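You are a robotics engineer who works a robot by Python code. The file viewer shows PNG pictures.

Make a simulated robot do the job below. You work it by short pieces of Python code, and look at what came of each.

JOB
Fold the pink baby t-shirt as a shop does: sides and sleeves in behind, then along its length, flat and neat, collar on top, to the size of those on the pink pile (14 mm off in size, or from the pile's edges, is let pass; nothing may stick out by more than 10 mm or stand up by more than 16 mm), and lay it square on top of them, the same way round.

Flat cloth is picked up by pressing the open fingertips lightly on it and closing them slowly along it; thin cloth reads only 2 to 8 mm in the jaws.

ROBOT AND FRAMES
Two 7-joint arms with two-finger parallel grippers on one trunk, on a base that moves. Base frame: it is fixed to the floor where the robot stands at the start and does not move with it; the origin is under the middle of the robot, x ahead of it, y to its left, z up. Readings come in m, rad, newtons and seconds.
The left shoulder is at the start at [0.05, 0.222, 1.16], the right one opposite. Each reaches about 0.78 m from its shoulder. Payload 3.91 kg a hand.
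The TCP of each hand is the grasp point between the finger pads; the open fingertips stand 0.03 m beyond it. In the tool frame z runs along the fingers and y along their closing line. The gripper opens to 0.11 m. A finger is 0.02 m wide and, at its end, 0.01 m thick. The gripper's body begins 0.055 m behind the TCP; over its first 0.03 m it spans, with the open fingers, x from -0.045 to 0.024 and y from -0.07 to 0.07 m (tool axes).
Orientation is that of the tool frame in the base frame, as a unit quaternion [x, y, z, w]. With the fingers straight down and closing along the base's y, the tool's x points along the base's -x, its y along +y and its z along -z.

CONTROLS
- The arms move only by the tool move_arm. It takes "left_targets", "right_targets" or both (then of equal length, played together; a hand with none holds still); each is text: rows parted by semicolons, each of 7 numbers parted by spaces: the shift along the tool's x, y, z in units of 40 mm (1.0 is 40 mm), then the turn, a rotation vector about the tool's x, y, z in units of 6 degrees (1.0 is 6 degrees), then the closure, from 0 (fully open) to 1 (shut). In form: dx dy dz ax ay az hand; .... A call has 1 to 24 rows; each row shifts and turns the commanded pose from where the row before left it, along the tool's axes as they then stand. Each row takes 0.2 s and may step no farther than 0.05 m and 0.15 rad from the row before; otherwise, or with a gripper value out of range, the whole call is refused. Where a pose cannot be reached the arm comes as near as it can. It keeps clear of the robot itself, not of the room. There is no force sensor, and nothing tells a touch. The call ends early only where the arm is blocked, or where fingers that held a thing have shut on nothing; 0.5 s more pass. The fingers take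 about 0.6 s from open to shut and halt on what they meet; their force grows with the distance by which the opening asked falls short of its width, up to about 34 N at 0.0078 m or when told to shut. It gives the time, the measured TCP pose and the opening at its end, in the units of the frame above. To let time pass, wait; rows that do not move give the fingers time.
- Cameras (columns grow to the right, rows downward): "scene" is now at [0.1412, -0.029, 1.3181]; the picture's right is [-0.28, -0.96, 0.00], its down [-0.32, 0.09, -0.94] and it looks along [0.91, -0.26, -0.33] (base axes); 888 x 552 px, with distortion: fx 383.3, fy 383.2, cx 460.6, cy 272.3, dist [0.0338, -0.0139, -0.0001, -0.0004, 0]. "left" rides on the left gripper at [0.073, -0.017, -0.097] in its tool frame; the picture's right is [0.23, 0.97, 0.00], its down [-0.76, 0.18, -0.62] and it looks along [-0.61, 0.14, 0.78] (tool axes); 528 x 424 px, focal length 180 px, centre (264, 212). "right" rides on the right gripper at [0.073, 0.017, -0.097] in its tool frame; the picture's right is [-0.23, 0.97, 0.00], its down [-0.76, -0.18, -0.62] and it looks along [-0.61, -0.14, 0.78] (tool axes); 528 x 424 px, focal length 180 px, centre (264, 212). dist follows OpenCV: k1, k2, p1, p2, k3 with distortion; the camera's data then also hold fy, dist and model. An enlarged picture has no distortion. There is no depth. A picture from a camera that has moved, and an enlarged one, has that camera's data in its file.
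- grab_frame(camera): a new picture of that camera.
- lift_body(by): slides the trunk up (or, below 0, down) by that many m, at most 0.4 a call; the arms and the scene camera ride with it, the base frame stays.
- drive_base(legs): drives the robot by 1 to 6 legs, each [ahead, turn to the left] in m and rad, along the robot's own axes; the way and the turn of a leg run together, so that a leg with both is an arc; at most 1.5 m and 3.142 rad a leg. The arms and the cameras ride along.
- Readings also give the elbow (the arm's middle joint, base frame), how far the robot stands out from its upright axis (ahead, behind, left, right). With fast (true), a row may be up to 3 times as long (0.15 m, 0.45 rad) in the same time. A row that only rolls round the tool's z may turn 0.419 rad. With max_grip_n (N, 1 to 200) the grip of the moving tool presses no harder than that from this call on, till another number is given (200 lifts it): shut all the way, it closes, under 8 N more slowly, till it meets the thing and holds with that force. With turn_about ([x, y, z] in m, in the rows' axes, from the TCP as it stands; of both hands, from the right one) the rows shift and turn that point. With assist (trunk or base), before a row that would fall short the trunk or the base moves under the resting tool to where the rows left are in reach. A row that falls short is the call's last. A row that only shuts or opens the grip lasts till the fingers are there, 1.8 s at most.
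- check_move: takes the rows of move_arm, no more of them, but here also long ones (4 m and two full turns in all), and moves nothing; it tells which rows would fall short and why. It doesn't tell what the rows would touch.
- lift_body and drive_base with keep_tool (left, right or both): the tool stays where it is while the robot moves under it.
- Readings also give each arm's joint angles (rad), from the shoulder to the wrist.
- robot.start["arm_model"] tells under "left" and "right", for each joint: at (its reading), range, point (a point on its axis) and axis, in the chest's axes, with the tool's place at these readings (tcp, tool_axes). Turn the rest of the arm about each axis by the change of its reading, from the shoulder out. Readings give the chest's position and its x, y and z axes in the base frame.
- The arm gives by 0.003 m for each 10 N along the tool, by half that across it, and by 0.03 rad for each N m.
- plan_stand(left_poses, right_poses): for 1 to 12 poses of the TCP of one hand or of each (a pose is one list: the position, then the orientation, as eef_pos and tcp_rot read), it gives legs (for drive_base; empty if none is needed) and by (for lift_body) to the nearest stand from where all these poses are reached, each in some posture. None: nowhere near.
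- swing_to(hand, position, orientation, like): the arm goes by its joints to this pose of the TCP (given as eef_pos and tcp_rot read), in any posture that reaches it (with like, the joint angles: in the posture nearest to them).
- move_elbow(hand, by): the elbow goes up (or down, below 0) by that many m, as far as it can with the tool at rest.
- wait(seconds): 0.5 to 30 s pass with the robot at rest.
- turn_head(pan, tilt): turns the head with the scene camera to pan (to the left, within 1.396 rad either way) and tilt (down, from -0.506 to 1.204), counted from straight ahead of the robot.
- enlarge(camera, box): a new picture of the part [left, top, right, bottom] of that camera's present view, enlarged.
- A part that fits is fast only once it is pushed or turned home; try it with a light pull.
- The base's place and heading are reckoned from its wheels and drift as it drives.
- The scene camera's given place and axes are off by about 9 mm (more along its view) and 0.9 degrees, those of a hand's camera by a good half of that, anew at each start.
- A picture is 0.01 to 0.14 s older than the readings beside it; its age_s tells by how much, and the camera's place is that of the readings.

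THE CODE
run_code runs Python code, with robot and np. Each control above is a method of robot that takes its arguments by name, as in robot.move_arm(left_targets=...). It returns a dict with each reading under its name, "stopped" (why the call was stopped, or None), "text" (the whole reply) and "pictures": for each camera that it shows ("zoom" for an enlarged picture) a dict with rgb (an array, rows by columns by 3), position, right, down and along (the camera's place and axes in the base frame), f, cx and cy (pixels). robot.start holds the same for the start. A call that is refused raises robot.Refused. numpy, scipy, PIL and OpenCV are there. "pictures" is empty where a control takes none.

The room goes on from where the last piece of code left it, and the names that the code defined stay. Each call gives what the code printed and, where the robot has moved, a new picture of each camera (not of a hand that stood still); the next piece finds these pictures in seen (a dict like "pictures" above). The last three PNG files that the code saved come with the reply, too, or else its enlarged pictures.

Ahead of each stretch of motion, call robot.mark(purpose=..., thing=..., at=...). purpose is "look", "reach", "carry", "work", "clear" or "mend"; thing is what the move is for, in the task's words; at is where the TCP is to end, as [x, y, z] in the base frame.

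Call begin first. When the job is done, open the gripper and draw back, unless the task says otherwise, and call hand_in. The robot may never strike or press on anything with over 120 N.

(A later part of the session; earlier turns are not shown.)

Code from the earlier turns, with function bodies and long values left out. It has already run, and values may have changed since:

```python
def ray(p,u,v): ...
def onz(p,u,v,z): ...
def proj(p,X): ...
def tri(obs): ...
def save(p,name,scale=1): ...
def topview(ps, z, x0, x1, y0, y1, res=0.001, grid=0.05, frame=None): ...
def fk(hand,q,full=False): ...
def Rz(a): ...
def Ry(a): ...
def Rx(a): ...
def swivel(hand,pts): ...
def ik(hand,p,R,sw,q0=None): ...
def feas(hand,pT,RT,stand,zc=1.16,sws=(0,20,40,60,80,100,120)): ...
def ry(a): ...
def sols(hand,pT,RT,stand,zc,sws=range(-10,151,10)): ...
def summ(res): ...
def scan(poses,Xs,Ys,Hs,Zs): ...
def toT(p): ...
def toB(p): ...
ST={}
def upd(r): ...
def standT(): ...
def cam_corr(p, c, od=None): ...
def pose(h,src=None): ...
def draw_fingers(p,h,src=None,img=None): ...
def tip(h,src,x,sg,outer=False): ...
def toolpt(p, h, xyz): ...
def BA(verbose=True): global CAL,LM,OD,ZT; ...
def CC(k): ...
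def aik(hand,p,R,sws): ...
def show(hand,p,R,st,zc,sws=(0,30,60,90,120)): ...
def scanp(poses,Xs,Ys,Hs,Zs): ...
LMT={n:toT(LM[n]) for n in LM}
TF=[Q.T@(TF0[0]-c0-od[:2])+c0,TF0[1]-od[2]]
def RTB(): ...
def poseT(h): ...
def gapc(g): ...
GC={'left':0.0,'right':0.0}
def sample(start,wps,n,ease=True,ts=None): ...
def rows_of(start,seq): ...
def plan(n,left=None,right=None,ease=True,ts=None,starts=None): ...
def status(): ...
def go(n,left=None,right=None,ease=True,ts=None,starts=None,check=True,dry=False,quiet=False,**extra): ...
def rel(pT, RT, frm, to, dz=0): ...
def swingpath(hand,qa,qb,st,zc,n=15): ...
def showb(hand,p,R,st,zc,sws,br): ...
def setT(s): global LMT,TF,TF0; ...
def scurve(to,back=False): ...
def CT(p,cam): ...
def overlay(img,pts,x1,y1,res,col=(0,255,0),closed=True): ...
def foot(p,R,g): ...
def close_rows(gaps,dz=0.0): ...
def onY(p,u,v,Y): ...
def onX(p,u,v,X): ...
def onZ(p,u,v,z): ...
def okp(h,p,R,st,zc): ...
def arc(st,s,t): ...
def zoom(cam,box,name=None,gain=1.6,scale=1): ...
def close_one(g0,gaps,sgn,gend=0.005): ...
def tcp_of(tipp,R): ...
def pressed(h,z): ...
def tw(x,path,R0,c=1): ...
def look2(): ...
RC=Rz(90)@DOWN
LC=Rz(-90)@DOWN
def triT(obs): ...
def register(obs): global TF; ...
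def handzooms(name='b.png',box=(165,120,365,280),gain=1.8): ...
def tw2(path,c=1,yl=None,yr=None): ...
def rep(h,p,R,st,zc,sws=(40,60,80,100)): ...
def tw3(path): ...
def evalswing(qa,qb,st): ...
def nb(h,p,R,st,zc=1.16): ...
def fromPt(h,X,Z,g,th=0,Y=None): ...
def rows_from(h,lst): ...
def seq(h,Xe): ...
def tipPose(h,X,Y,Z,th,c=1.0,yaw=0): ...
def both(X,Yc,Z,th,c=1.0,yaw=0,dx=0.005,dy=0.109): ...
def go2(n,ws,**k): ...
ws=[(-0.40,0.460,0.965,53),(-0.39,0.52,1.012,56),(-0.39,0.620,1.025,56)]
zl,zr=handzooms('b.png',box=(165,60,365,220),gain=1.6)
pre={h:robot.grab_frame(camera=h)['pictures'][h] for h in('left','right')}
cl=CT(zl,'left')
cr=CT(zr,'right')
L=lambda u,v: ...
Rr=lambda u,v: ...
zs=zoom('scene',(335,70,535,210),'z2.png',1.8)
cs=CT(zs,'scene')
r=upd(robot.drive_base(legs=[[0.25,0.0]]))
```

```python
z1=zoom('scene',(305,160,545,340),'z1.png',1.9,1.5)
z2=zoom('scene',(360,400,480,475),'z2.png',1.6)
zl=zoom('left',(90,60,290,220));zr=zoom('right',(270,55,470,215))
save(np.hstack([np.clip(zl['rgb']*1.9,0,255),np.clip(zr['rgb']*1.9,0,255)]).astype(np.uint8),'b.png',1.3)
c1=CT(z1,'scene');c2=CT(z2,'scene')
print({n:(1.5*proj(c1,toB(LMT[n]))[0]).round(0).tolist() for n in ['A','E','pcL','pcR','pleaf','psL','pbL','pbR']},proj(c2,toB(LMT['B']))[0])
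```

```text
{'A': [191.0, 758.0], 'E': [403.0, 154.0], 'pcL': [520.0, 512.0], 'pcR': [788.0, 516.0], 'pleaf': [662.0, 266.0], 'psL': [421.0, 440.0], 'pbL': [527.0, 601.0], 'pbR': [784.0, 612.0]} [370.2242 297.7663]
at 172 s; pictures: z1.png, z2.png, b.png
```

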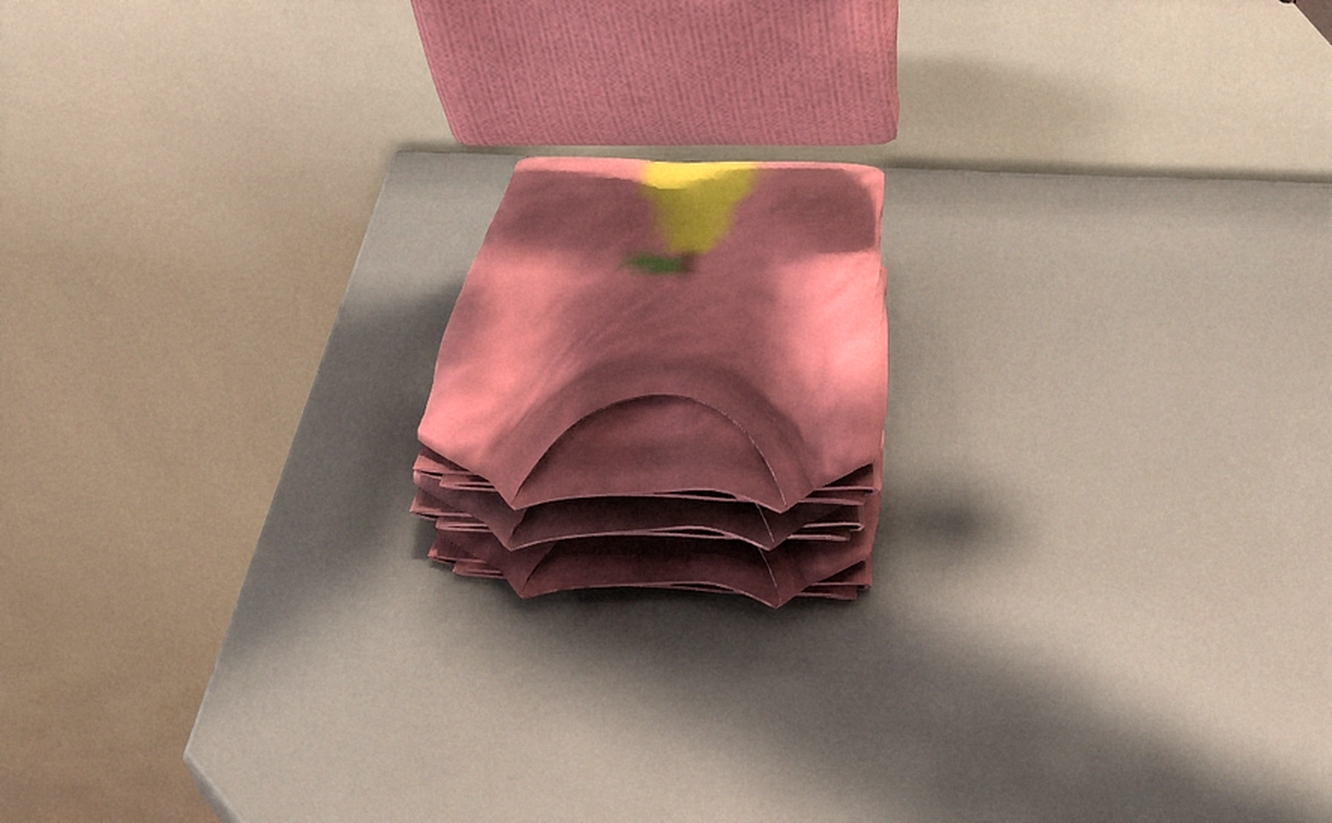

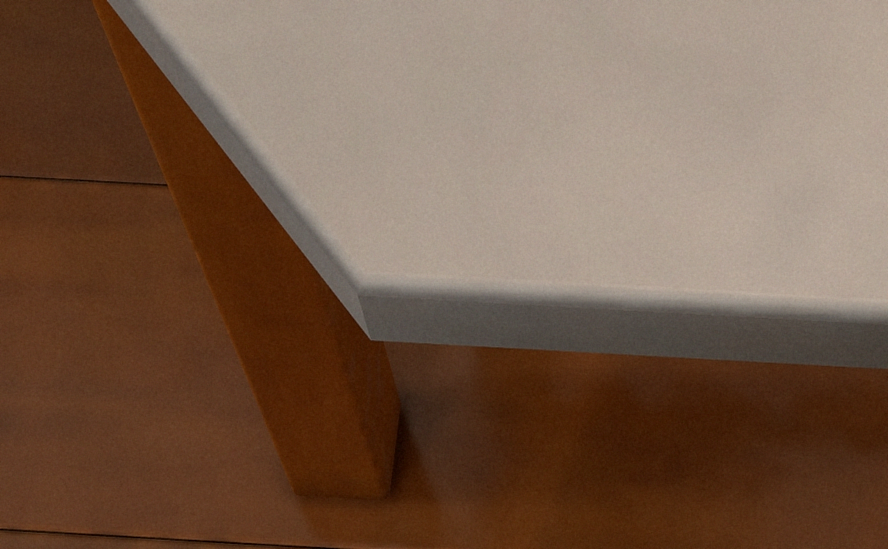

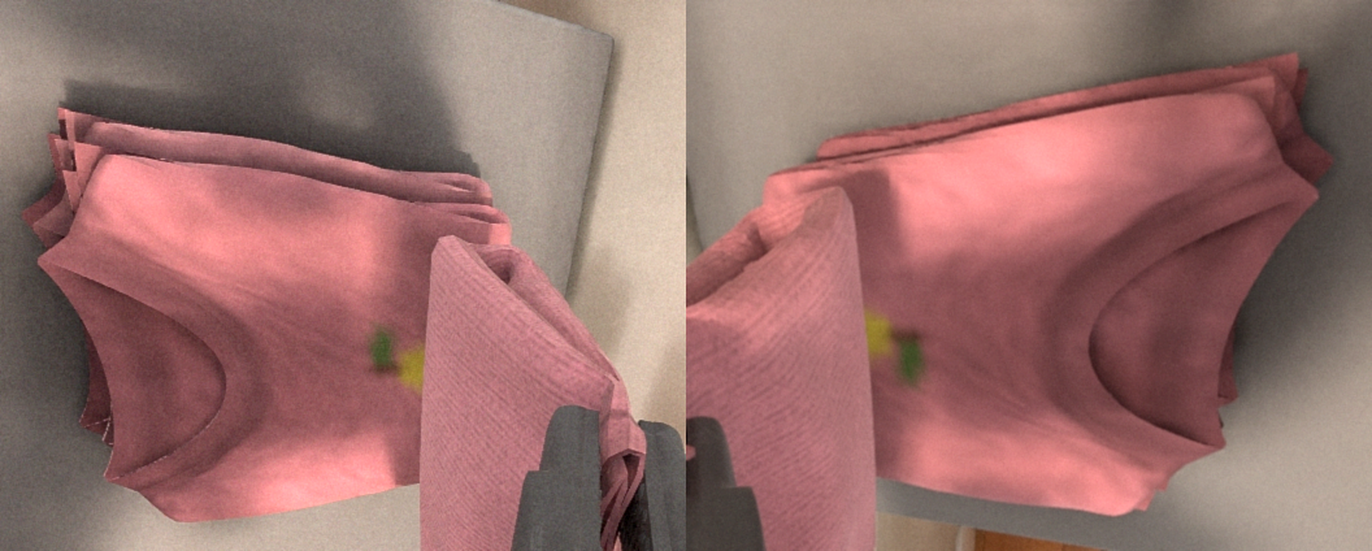

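```python
S=lambda u,v:(c1,u/1.5,v/1.5)
register([(c1,'A',184/1.5,755/1.5),(c1,'E',397/1.5,152/1.5),(c1,'pcL',515/1.5,510/1.5),(c1,'pcR',783/1.5,514/1.5),(c1,'pleaf',657/1.5,264/1.5),(c1,'psL',418/1.5,438/1.5),(c1,'pbL',524/1.5,599/1.5),(c1,'pbR',778/1.5,609/1.5),(c2,'B',359,292)])
status()
cl=CT(zl,'left');cr=CT(zr,'right')
PT={}
for nm,obs in dict(pcL=[S(515,510),L(38,262),Rr(1224,444)],pcR=[S(783,514),L(105,477),Rr(1318,198)],leaf=[S(657,264),L(382,348),Rr(910,360)],shL=[S(418,438),L(103,155),Rr(1135,514)],shR=[S(876,460),L(178,520),Rr(1252,97)],foldL=[S(522,158),L(510,228)],foldR=[S(884,168),Rr(768,177)],neck=[S(660,395),L(226,385),Rr(1089,350)],pkL=[S(460,144),L(445,238)],pkR=[S(895,141),Rr(840,186)]).items():
    PT[nm],e=triT(obs);print(nm,PT[nm].round(4),e)
```

```text
shift [-0.0016  0.0012 -0.0002] rms px 0.6807057482102618
stand [-0.743  0.555  5.983] zc 1.1609 out [0.63, 0.29, 0.37, 0.29] t 170.5
left [-0.155   0.6996  1.0507] z [ 0.556  0.011 -0.831] y [0.831 0.002 0.556] gap 0.0078 E [-0.444  0.884  1.087] sw 57 [ 1.272  0.302 -0.953  1.452  0.738 -1.627 -0.817]
right [-0.1489  0.5911  1.0498] z [ 0.557 -0.001 -0.83 ] y [-0.83   0.003 -0.557] gap 0.0075 E [-0.393  0.385  1.06 ] sw 40 [ 1.175 -0.005 -0.768  1.325  0.354 -1.796 -0.735]
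pcL [-0.2445  0.6785  0.8504] [0.0017 0.0011 0.0018]
pcR [-0.2443  0.5949  0.8537] [0.0022 0.0014 0.0024]
leaf [-0.1342  0.6469  0.8573] [0.0014 0.0005 0.0013]
shL [-0.2223  0.7126  0.8562] [0.0007 0.0022 0.0021]
shR [-0.223   0.5676  0.8555] [0.0023 0.0006 0.0021]
foldL [-0.0787  0.7025  0.8583] [0.0006 0.0006]
foldR [-0.0805  0.5695  0.861 ] [0.0017 0.0017]
neck [-0.1984  0.6375  0.8604] [0.0034 0.0027 0.0031]
pkL [-0.1281  0.7093  0.9012] [0.0008 0.0008]
pkR [-0.129   0.5654  0.9094] [0.0017 0.0017]
at 172 s; pictures: none, as the robot has not moved
```

```python
Yc=0.645
ws=[(-0.095,Yc,1.010,56),(-0.076,Yc,0.986,56),(-0.081,Yc,0.966,56),(-0.108,Yc,0.958,54),(-0.142,Yc,0.944,48),(-0.169,Yc,0.921,39),(-0.184,Yc,0.902,32)]
robot.mark(purpose='carry',thing='pink baby t-shirt',at=[float(v) for v in toB(both(-0.2025,Yc,0.875,25)[1][0])])
r=go2(22,ws)
zl,zr=handzooms('b.png',box=(165,90,365,250),gain=1.7)
z1=zoom('scene',(325,150,525,310),'z1.png',1.8,1.5)
```

```text
["left joints allow a turn about the tool's z of: [2.967, -2.443]", "right joints allow a turn about the tool's z of: [1.745, -3.84]"]
stand [-0.743  0.555  5.983] zc 1.1609 out [0.57, 0.29, 0.42, 0.32] t 177.2
left [-0.2126  0.6988  0.9193] z [ 0.85   0.004 -0.527] y [ 0.527 -0.002  0.85 ] gap 0.0078 E [-0.533  0.936  0.981] sw 59 [ 0.798  0.525 -1.126  1.878  0.051 -1.237 -0.452]
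right [-0.2069  0.5907  0.9175] z [ 0.848 -0.003 -0.53 ] y [-0.53  -0.002 -0.848] gap 0.0074 E [-0.46   0.327  0.949] sw 45 [ 0.744  0.182 -1.089  1.7   -0.194 -1.497 -0.4  ]
at 177 s; pictures: scene, right, left, b.png, z1.png
```

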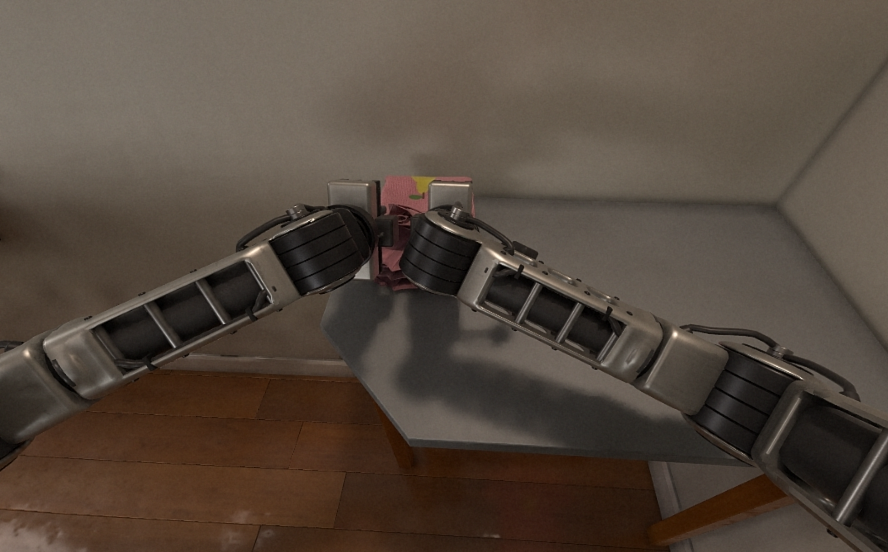

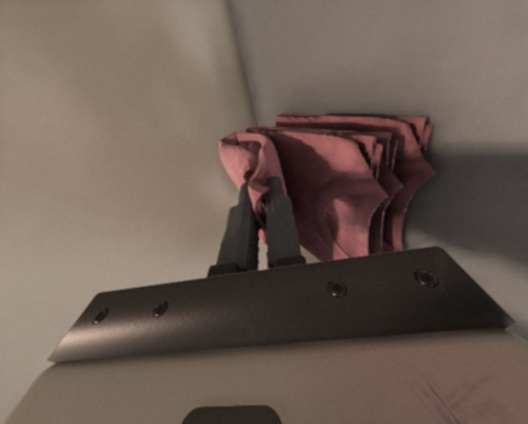

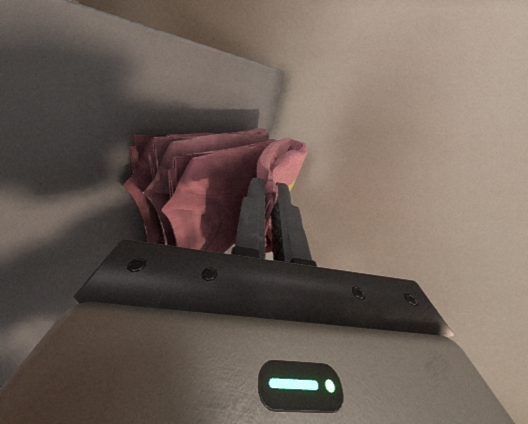

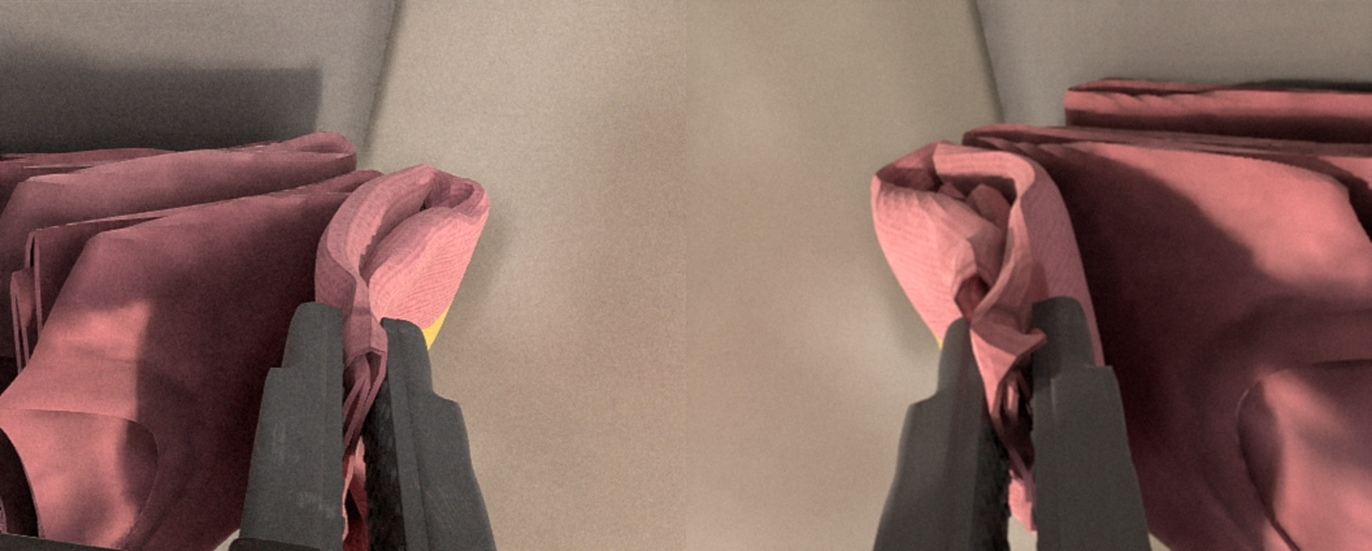

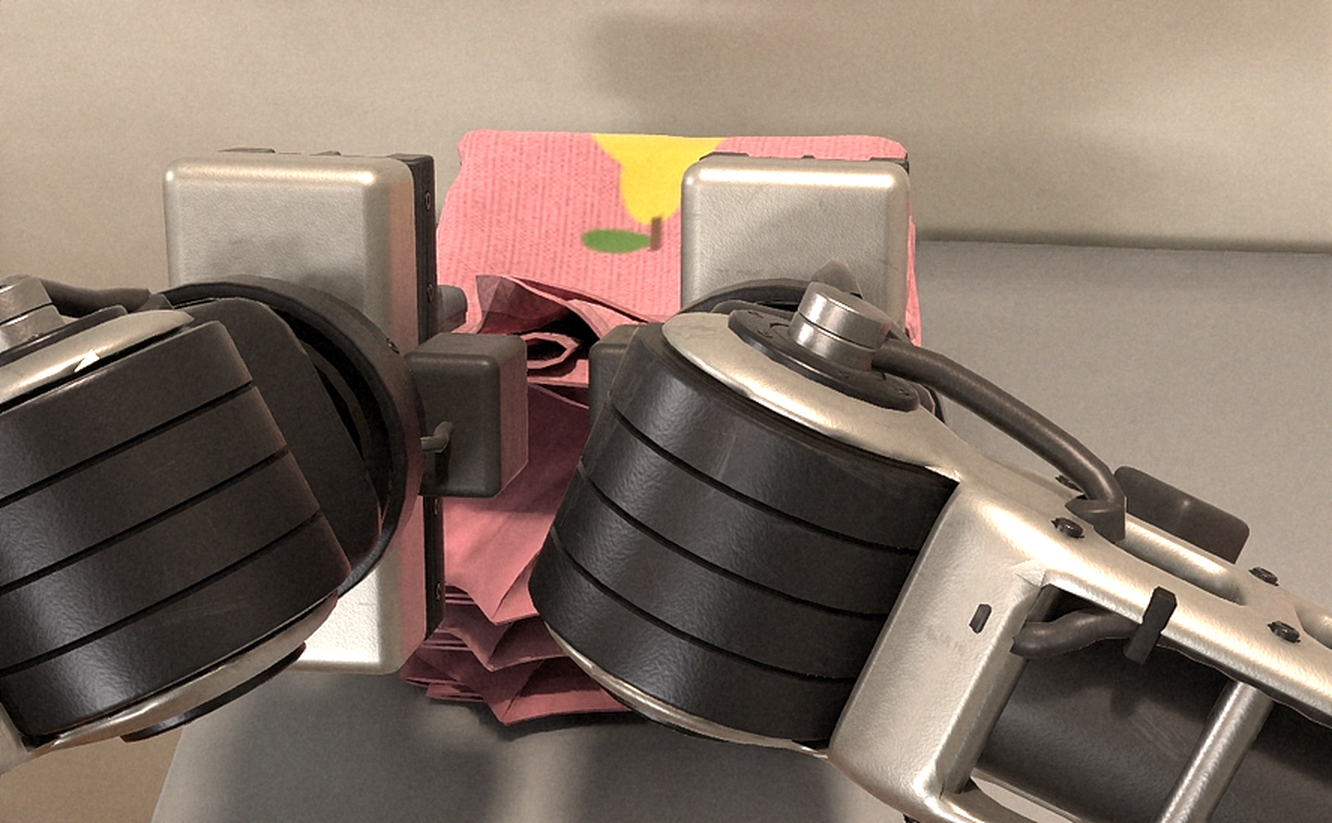

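```python
c1=CT(z1,'scene');cl=CT(zl,'left');cr=CT(zr,'right')
print('foldL top',triT([S(466,133),L(485,186)]));print('foldR top',triT([S(902,143),Rr(873,178)]))
print('foldL bottom',onY(*L(432,167),0.712).round(4),'foldR bottom',onY(*Rr(940,143),0.566).round(4))
print('pile foldL',onY(*L(378,172),0.708).round(4),'pile foldR',onY(*Rr(965,133),0.568).round(4))
print('leaf',onZ(*S(615,240),0.885).round(4),'pcL',onZ(*S(498,620),0.8504).round(4))
print('pile shL',onZ(*L(95,235),0.856).round(4),'pile shR',onZ(*Rr(1330,178),0.8555).round(4))
z2=zoom('scene',(375,195,425,245),'z2.png',2.2)
```

```text
foldL top (array([-0.068 ,  0.7132,  0.8868]), array([0.0006, 0.0006]))
foldR top (array([-0.0717,  0.5738,  0.8904]), array([0.0019, 0.0019]))
foldL bottom [-0.0677  0.712   0.8638] foldR bottom [-0.1026  0.566   0.8746]
pile foldL [-0.0862  0.708   0.8507] pile foldR [-0.0939  0.568   0.8619]
leaf [-0.1177  0.6585  0.885 ] pcL [-0.2444  0.6772  0.8504]
pile shL [-0.2211  0.7154  0.856 ] pile shR [-0.2206  0.5667  0.8555]
at 177 s; pictures: z2.png
```

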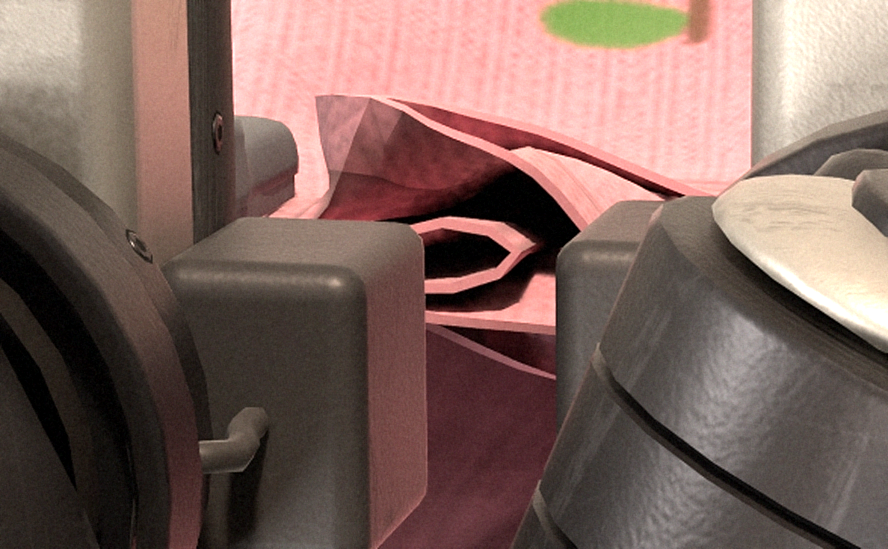

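```python
c2=CT(z2,'scene')
for nm,(u,v) in dict(lip1=(427,325),lip2=(555,378),back=(555,330),collar=(320,97)).items():
    print(nm,[onX(c2,u,v,X).round(3).tolist() for X in(-0.19,-0.20,-0.21,-0.22,-0.23)])
for h in('left','right'):
    p,R=poseT(h);print(h,(p+0.03*R[:,2]).round(4))
z3=zoom('scene',(380,215,420,265),'z3.png',2.6)
```

```text
lip1 [[-0.19, 0.673, 0.89], [-0.2, 0.67, 0.899], [-0.21, 0.667, 0.908], [-0.22, 0.665, 0.917], [-0.23, 0.662, 0.926]]
lip2 [[-0.19, 0.657, 0.881], [-0.2, 0.654, 0.891], [-0.21, 0.652, 0.9], [-0.22, 0.65, 0.909], [-0.23, 0.647, 0.918]]
back [[-0.19, 0.656, 0.89], [-0.2, 0.654, 0.899], [-0.21, 0.651, 0.908], [-0.22, 0.649, 0.917], [-0.23, 0.647, 0.926]]
collar [[-0.19, 0.682, 0.927], [-0.2, 0.679, 0.935], [-0.21, 0.676, 0.944], [-0.22, 0.673, 0.952], [-0.23, 0.67, 0.96]]
left [-0.1871  0.699   0.9035]
right [-0.1814  0.5906  0.9016]
at 177 s; pictures: z3.png
```

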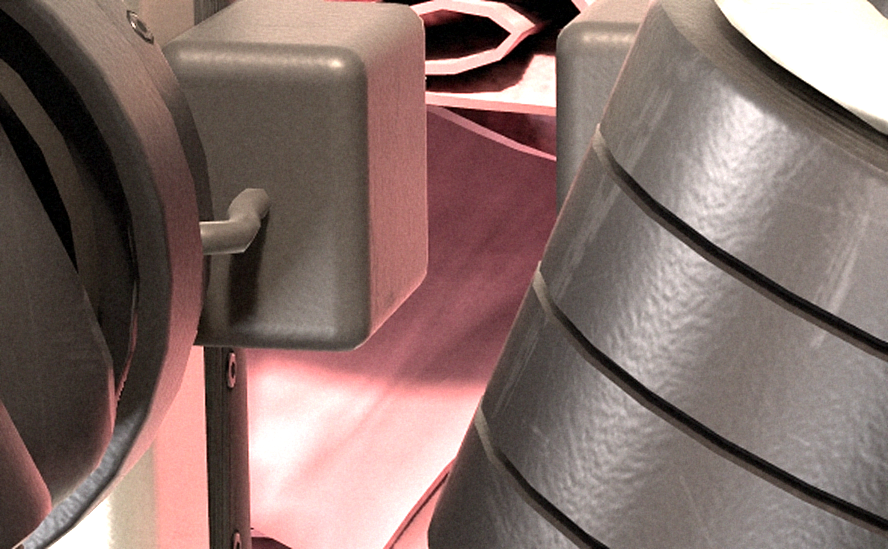

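```python
th=22;up=np.array([np.sin(np.radians(th)),0,np.cos(np.radians(th))])
ws=[(-0.195,Yc,0.887,26),(-0.2005,Yc,0.8765,th)]
ps=[both(*w) for w in ws]
kw,seqs=plan(6,left=[p[0] for p in ps],right=[p[1] for p in ps])
for h in seqs:
    p,R,_=seqs[h][-1]
    seqs[h]=list(seqs[h])+[(p+up*(g-0.0076)/2,R,gapc(g)) for g in(0.016,0.026,0.036,0.040)]
    kw[h+'_targets']=rows_from(h,seqs[h])
c=robot.check_move(**kw);print(c['text']);assert 'every row is in reach' in c['text']
r=upd(robot.move_arm(**kw));GC['left']=GC['right']=gapc(0.040);print(r['stopped']);status()
zl,zr=handzooms('b.png',box=(165,90,365,250),gain=1.7)
z1=zoom('scene',(325,150,525,310),'z1.png',1.8,1.5)
```

```text
every row is in reach
None
stand [-0.743  0.555  5.983] zc 1.1609 out [0.57, 0.29, 0.43, 0.33] t 179.6
left [-0.2244  0.7     0.9017] z [ 0.926 -0.003 -0.376] y [ 0.376 -0.001  0.926] gap 0.0398 E [-0.56   0.941  0.961] sw 58 [ 0.674  0.555 -1.157  1.892 -0.257 -1.117 -0.311]
right [-0.2195  0.5902  0.9035] z [ 0.927  0.002 -0.375] y [-0.375  0.002 -0.927] gap 0.0398 E [-0.476  0.315  0.935] sw 46 [ 0.674  0.215 -1.183  1.712 -0.435 -1.424 -0.265]
at 180 s; pictures: scene, right, left, b.png, z1.png
```

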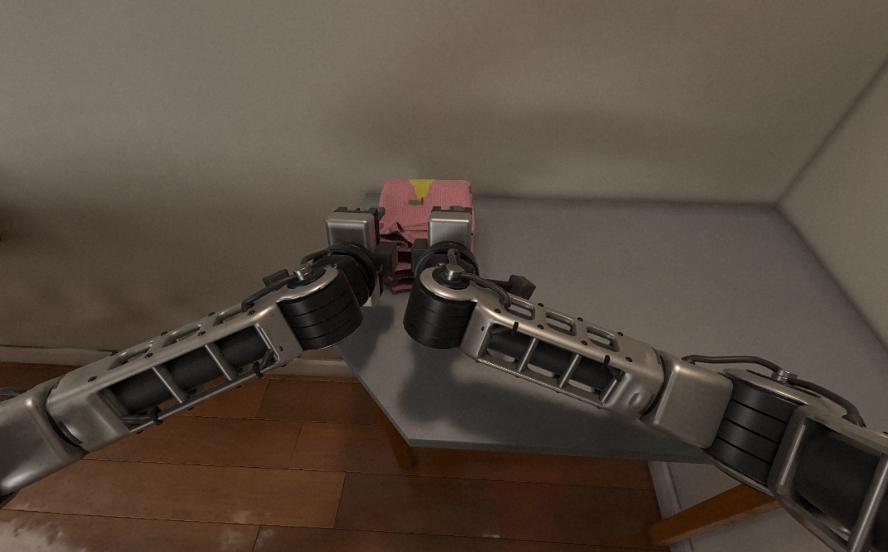

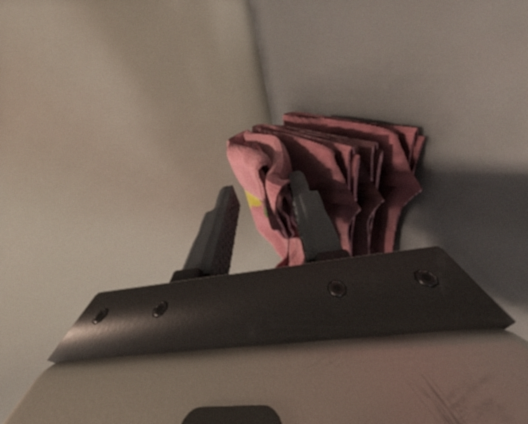

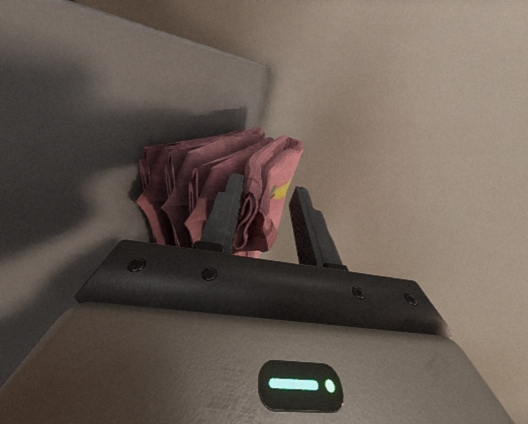

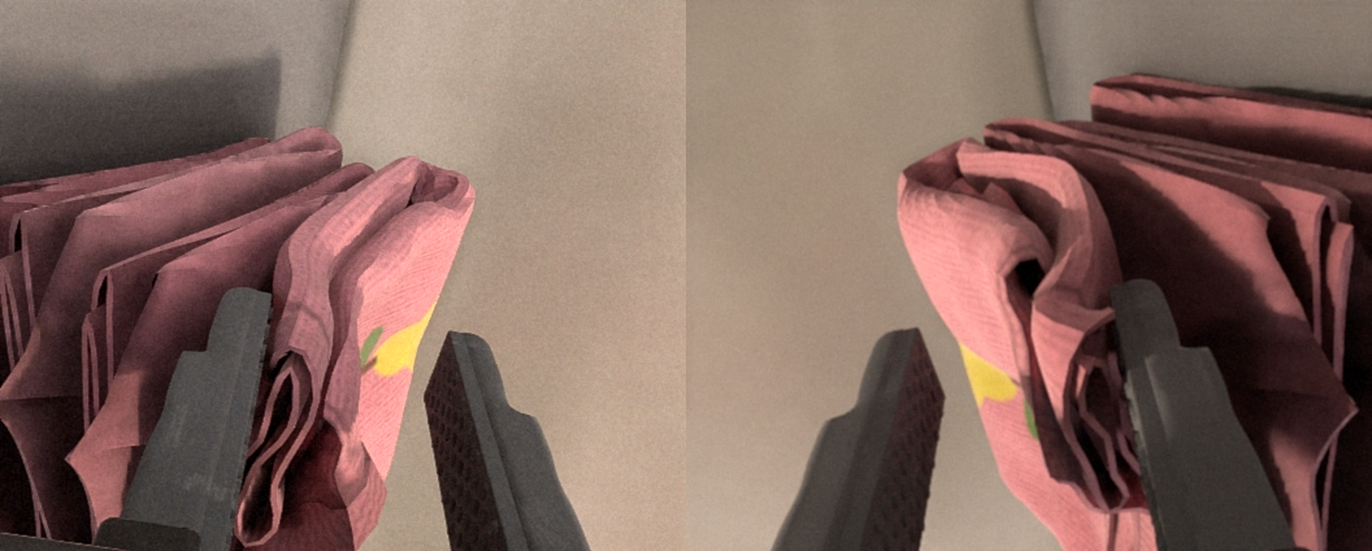

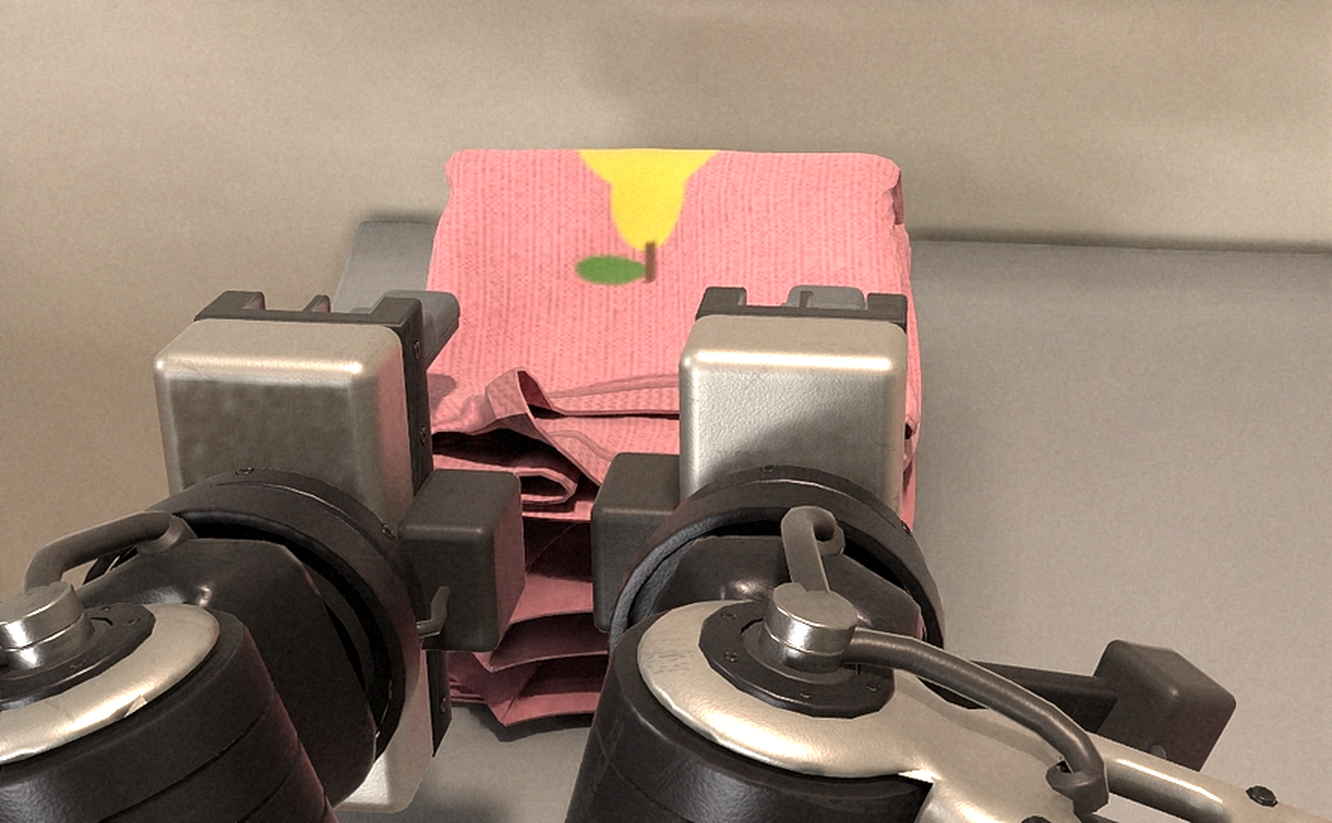

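```python
c1=CT(z1,'scene');cl=CT(zl,'left');cr=CT(zr,'right')
print('foldL top',triT([S(452,153),L(471,177)]));print('foldR top',triT([S(893,160),Rr(901,173)]))
print('leaf',triT([S(610,270),L(370,348),Rr(1032,417)]));print('stem',triT([S(650,262),L(372,368),Rr(1020,392)]))
print('pile pcL',triT([S(498,620),L(67,458)]))
print('hemL',onY(*L(285,352),0.716).round(4),'hemR',onY(*Rr(1112,312),0.572).round(4))
```

```text
foldL top (array([-0.0807,  0.7155,  0.8883]), array([0.0001, 0.0001]))
foldR top (array([-0.0797,  0.5759,  0.8899]), array([0.0013, 0.0013]))
leaf (array([-0.1276,  0.6601,  0.8802]), array([0.0012, 0.0004, 0.0009]))
stem (array([-0.124 ,  0.6492,  0.8815]), array([0.0021, 0.0011, 0.0016]))
pile pcL (array([-0.2437,  0.6775,  0.8484]), array([0.0007, 0.0007]))
hemL [-0.2333  0.716   0.8866] hemR [-0.2255  0.572   0.8849]
at 180 s; pictures: none, as the robot has not moved
```

```python
pl,Rl=poseT('left');pr_,Rr_=poseT('right')
Rl=Ry(-(90-22))@LC;Rr_=Ry(-(90-22))@RC
robot.mark(purpose='clear',thing='pink baby t-shirt',at=[float(v) for v in toB(pr_+[-0.02,-0.095,0.02])])
r=go(14,left=[(pl+[-0.006,0.015,0.0],Rl,GC['left']),(pl+[-0.015,0.038,0.0],Rl,GC['left']),(pl+[-0.018,0.075,0.02],Rl,GC['left'])],
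     right=[(pr_+[-0.007,-0.017,-0.0015],Rr_,GC['right']),(pr_+[-0.017,-0.042,-0.0015],Rr_,GC['right']),(pr_+[-0.02,-0.095,0.02],Rr_,GC['right'])],ts=[0,0.3,0.62,1])
z1=zoom('scene',(345,160,505,310),'z1.png',1.8,1.5)
```

```text
["left joints allow a turn about the tool's z of: [3.665, -3.142]", "right joints allow a turn about the tool's z of: [2.443, -4.014]"]
stand [-0.743  0.555  5.983] zc 1.1611 out [0.56, 0.29, 0.5, 0.42] t 182.9
left [-0.2426  0.7753  0.9226] z [ 0.928 -0.006 -0.374] y [ 0.374 -0.002  0.928] gap 0.0398 E [-0.597  1.004  0.997] sw 68 [ 0.66   0.826 -1.101  2.044 -0.152 -1.021 -0.29 ]
right [-0.239   0.4956  0.9229] z [ 0.927  0.002 -0.375] y [-0.375  0.002 -0.927] gap 0.0398 E [-0.498  0.223  0.948] sw 53 [ 0.606  0.532 -1.117  2.039 -0.351 -1.428 -0.286]
at 183 s; pictures: scene, right, left, z1.png
```

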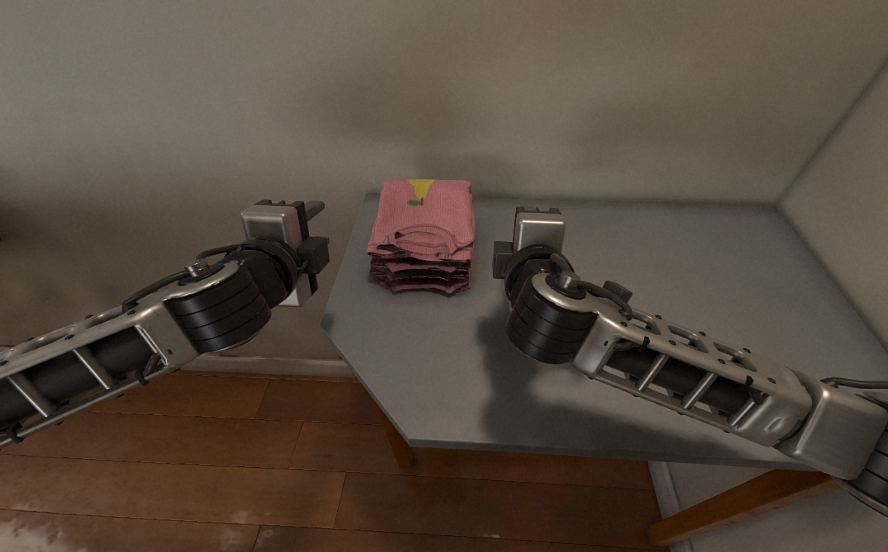

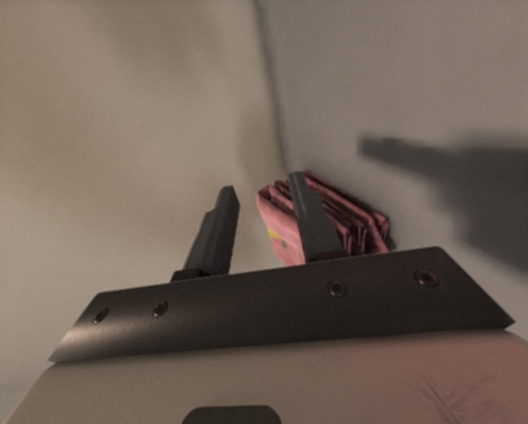

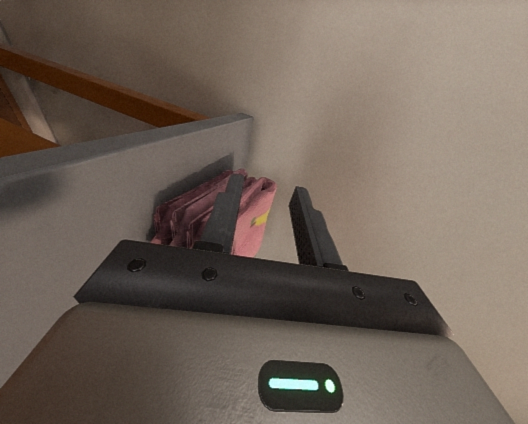

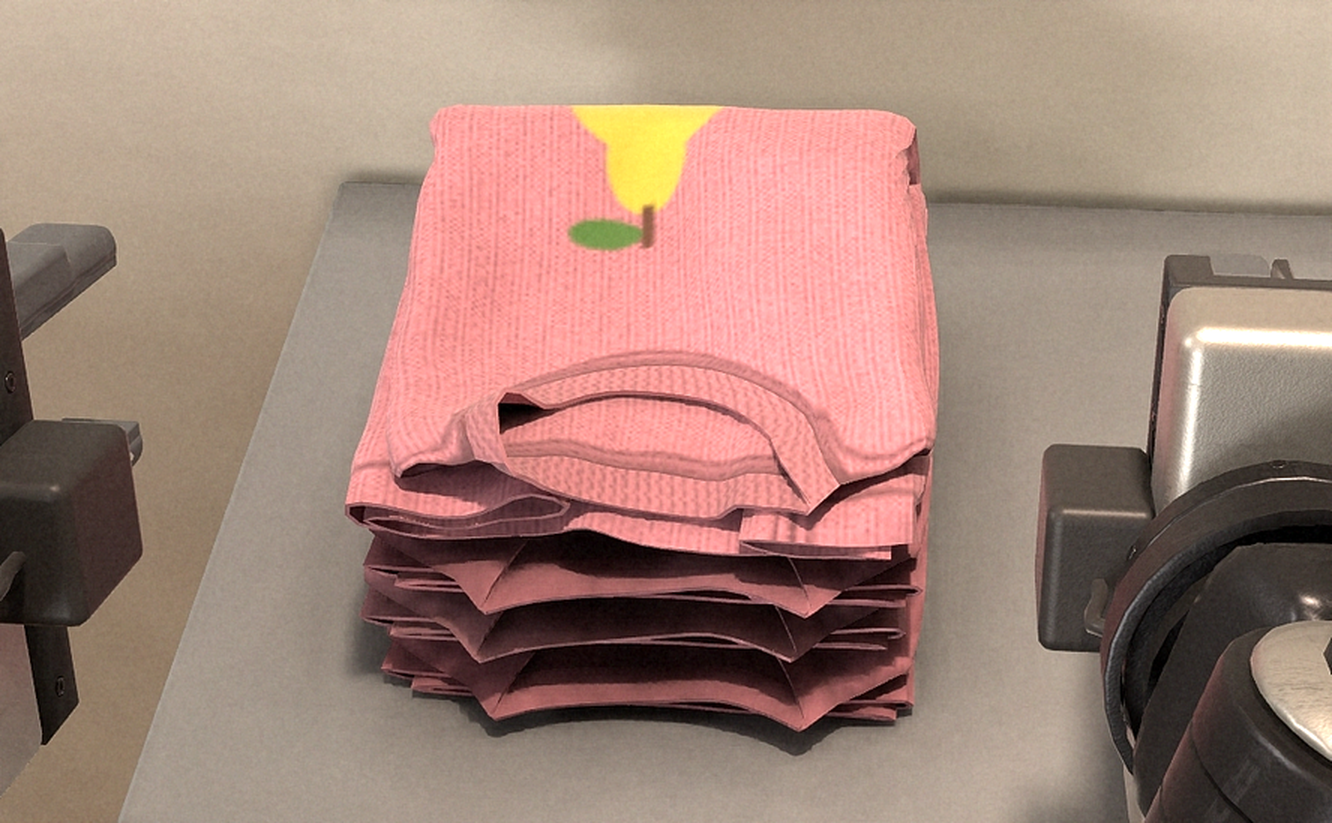

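```python
zl=zoom('left',(145,150,295,270));zr=zoom('right',(250,155,400,275))
save(np.hstack([np.clip(zl['rgb']*1.9,0,255),np.clip(zr['rgb']*1.9,0,255)]).astype(np.uint8),'b.png',1.3)
c1=CT(z1,'scene');cl=CT(zl,'left');cr=CT(zr,'right')
for nm,(u,v),zz in(('hemL',(347,510),(0.862,0.868,0.874)),('hemR',(915,545),(0.862,0.868,0.874)),('hemC',(700,553),(0.86,0.865)),('shL',(395,475),(0.872,0.878,0.884)),('shR',(932,448),(0.872,0.878,0.884)),('collarL',(499,400),(0.885,0.892,0.90)),('collarback',(680,518),(0.868,0.874)),('pcL',(487,612),(0.8504,)),('pcR',(808,616),(0.8537,)),('phemL',(365,570),(0.845,)),('phemR',(918,590),(0.845,))):
    print(nm,[onZ(*S(u,v),z).round(4).tolist() for z in zz])
save(topview([c1],0.872,-0.29,-0.03,0.52,0.77,res=0.0003,grid=0.02,frame=TF),'t.png')
```

```text
hemL [[-0.2226, 0.717, 0.862], [-0.2283, 0.7146, 0.868], [-0.234, 0.7123, 0.874]]
hemR [[-0.2268, 0.5664, 0.862], [-0.2324, 0.5663, 0.868], [-0.2381, 0.5662, 0.874]]
hemC [[-0.2309, 0.6224, 0.86], [-0.2356, 0.6216, 0.865]]
shL [[-0.2188, 0.7033, 0.872], [-0.2247, 0.7011, 0.878], [-0.2306, 0.6989, 0.884]]
shR [[-0.2006, 0.5631, 0.872], [-0.2068, 0.5631, 0.878], [-0.213, 0.563, 0.884]]
collarL [[-0.2025, 0.6769, 0.885], [-0.2099, 0.6747, 0.892], [-0.2185, 0.6722, 0.9]]
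collarback [[-0.2263, 0.6276, 0.868], [-0.232, 0.6266, 0.874]]
pcL [[-0.2461, 0.6771, 0.8504]]
pcR [[-0.2457, 0.5932, 0.8537]]
phemL [[-0.2283, 0.714, 0.845]]
phemR [[-0.2272, 0.5653, 0.845]]
at 183 s; pictures: b.png, t.png
```

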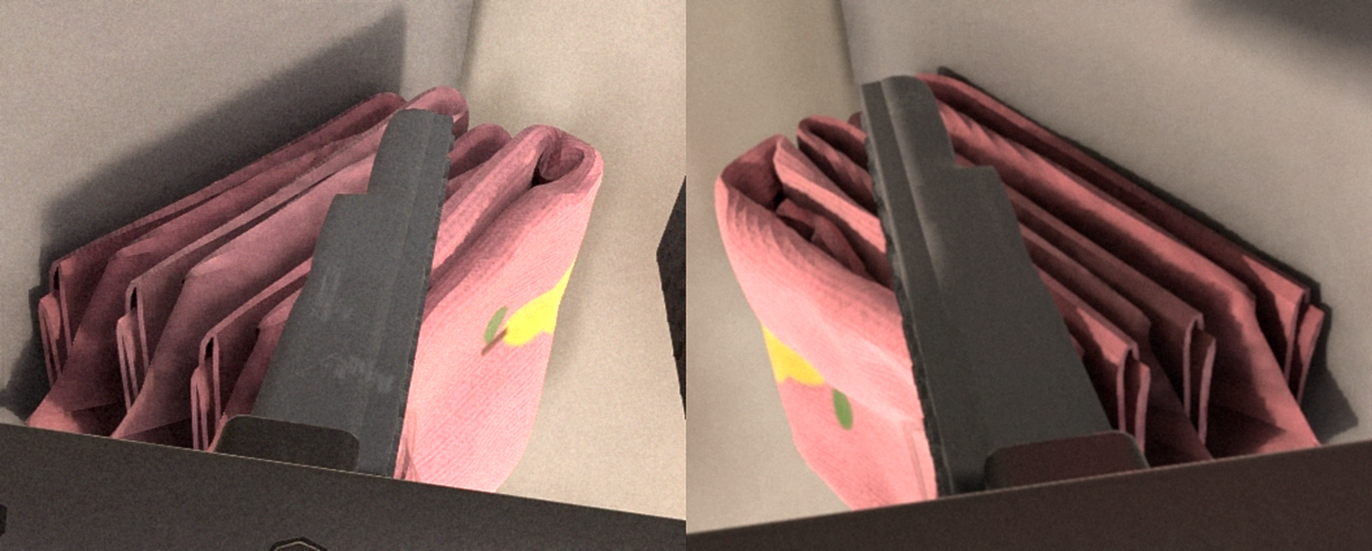

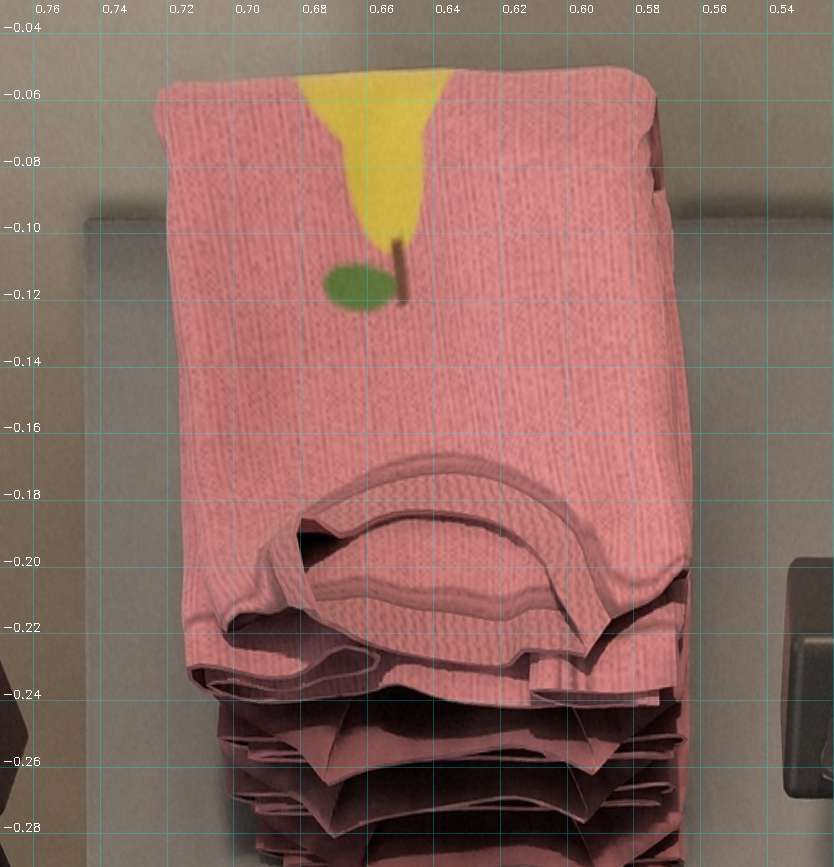

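```python
def tp(h,X,Y,Z,th=65,yaw=0,c=1.0): return tipPose(h,X,Y,Z,th,c,yaw)
st=standT()
for nm,h,a in(('Rfold','right',(-0.09,0.59,0.875,65,25)),('Rfold2','right',(-0.09,0.625,0.875,65,25)),('Lfold','left',(-0.09,0.70,0.875,65,-25)),('Lfold2','left',(-0.09,0.66,0.875,65,-25)),('Lcol','left',(-0.18,0.68,0.88,65,-25)),('Lcol2','left',(-0.245,0.70,0.875,65,-25))):
    p,R,_=tp(h,*a);rs=nb(h,p,R,st);print(nm,summ(rs),[(r[0],r[1].round(2).tolist()) for r in rs if r[0]==60])
Lw=[tp('left',-0.20,0.745,0.935,42,-12,gapc(0.025)),tp('left',-0.178,0.682,0.925,65,-25)]
Rw=[tp('right',-0.17,0.525,0.94,42,12,gapc(0.025)),tp('right',-0.092,0.588,0.925,65,25)]
go(14,left=Lw,right=Rw,dry=True)
```

```text
Rfold -10..140 D0.55 [(60, [1.21, 0.1, -1.12, 0.89, 0.87, -1.24, -1.19])]
Rfold2 -10..140 D0.56 [(60, [1.25, -0.02, -1.13, 0.74, 0.87, -1.2, -1.19])]
Lfold -10..140 D0.55 [(60, [1.22, 0.19, -1.07, 0.85, 1.02, -1.2, -1.56])]
Lfold2 -10..140 D0.55 [(60, [1.23, 0.1, -1.1, 0.8, 1.0, -1.19, -1.5])]
Lcol -10..140 D0.46 [(60, [1.06, 0.4, -1.06, 1.46, 0.91, -1.37, -1.23])]
Lcol2 -10..130 D0.40 [(60, [0.92, 0.56, -1.01, 1.79, 0.87, -1.43, -1.12])]
CHECK: every row is in reach
at 183 s; pictures: scene
```

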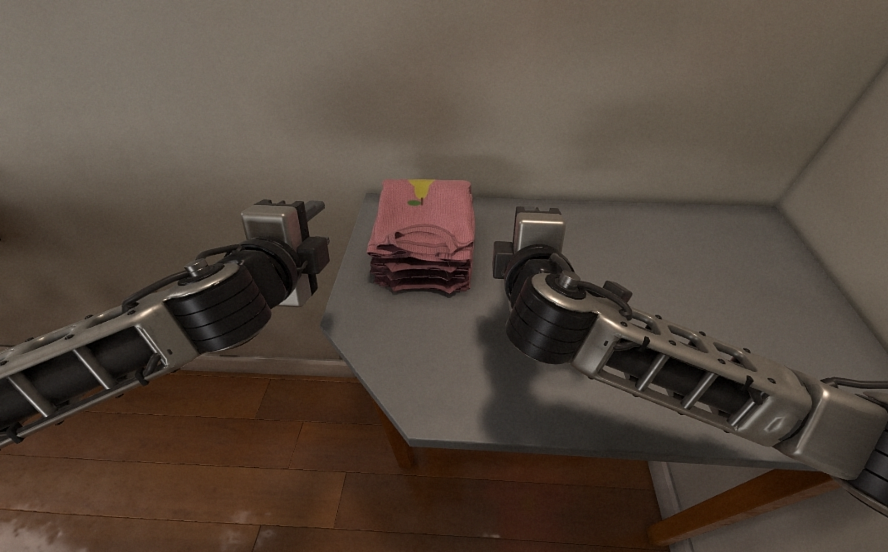

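```python
zfull=zoom('scene',(360,170,490,290),None);cfull=CT(zfull,'scene')
zcol=zoom('scene',(362,212,482,272),'z2.png',1.7,1.5);ccol=CT(zcol,'scene')
robot.mark(purpose='reach',thing='pink baby t-shirt',at=[float(v) for v in toB(Lw[-1][0])])
r=go(13,left=Lw,right=Rw)
zl=zoom('left',(130,60,400,260),'l.png',1.7,2.2);zr=zoom('right',(200,60,470,260),'r.png',1.7,2.2)
```

```text
["left joints allow a turn about the tool's z of: [1.92, -4.887]", "right joints allow a turn about the tool's z of: [4.712, -1.92]"]
stand [-0.743  0.555  5.983] zc 1.1611 out [0.67, 0.29, 0.41, 0.31] t 186.1
left [-0.1891  0.6874  0.9523] z [ 0.383 -0.182 -0.905] y [ 0.823 -0.377  0.424] gap 0.0 E [-0.464  0.922  1.076] sw 69 [ 1.232  0.45  -1.192  1.487  1.073 -1.356 -1.154]
right [-0.1041  0.5822  0.9526] z [ 0.384  0.174 -0.907] y [-0.822 -0.383 -0.421] gap 0.0 E [-0.386  0.359  1.068] sw 51 [ 1.213  0.093 -0.948  0.979  0.778 -1.403 -1.218]
at 186 s; pictures: scene, right, left, z2.png, l.png, r.png
```

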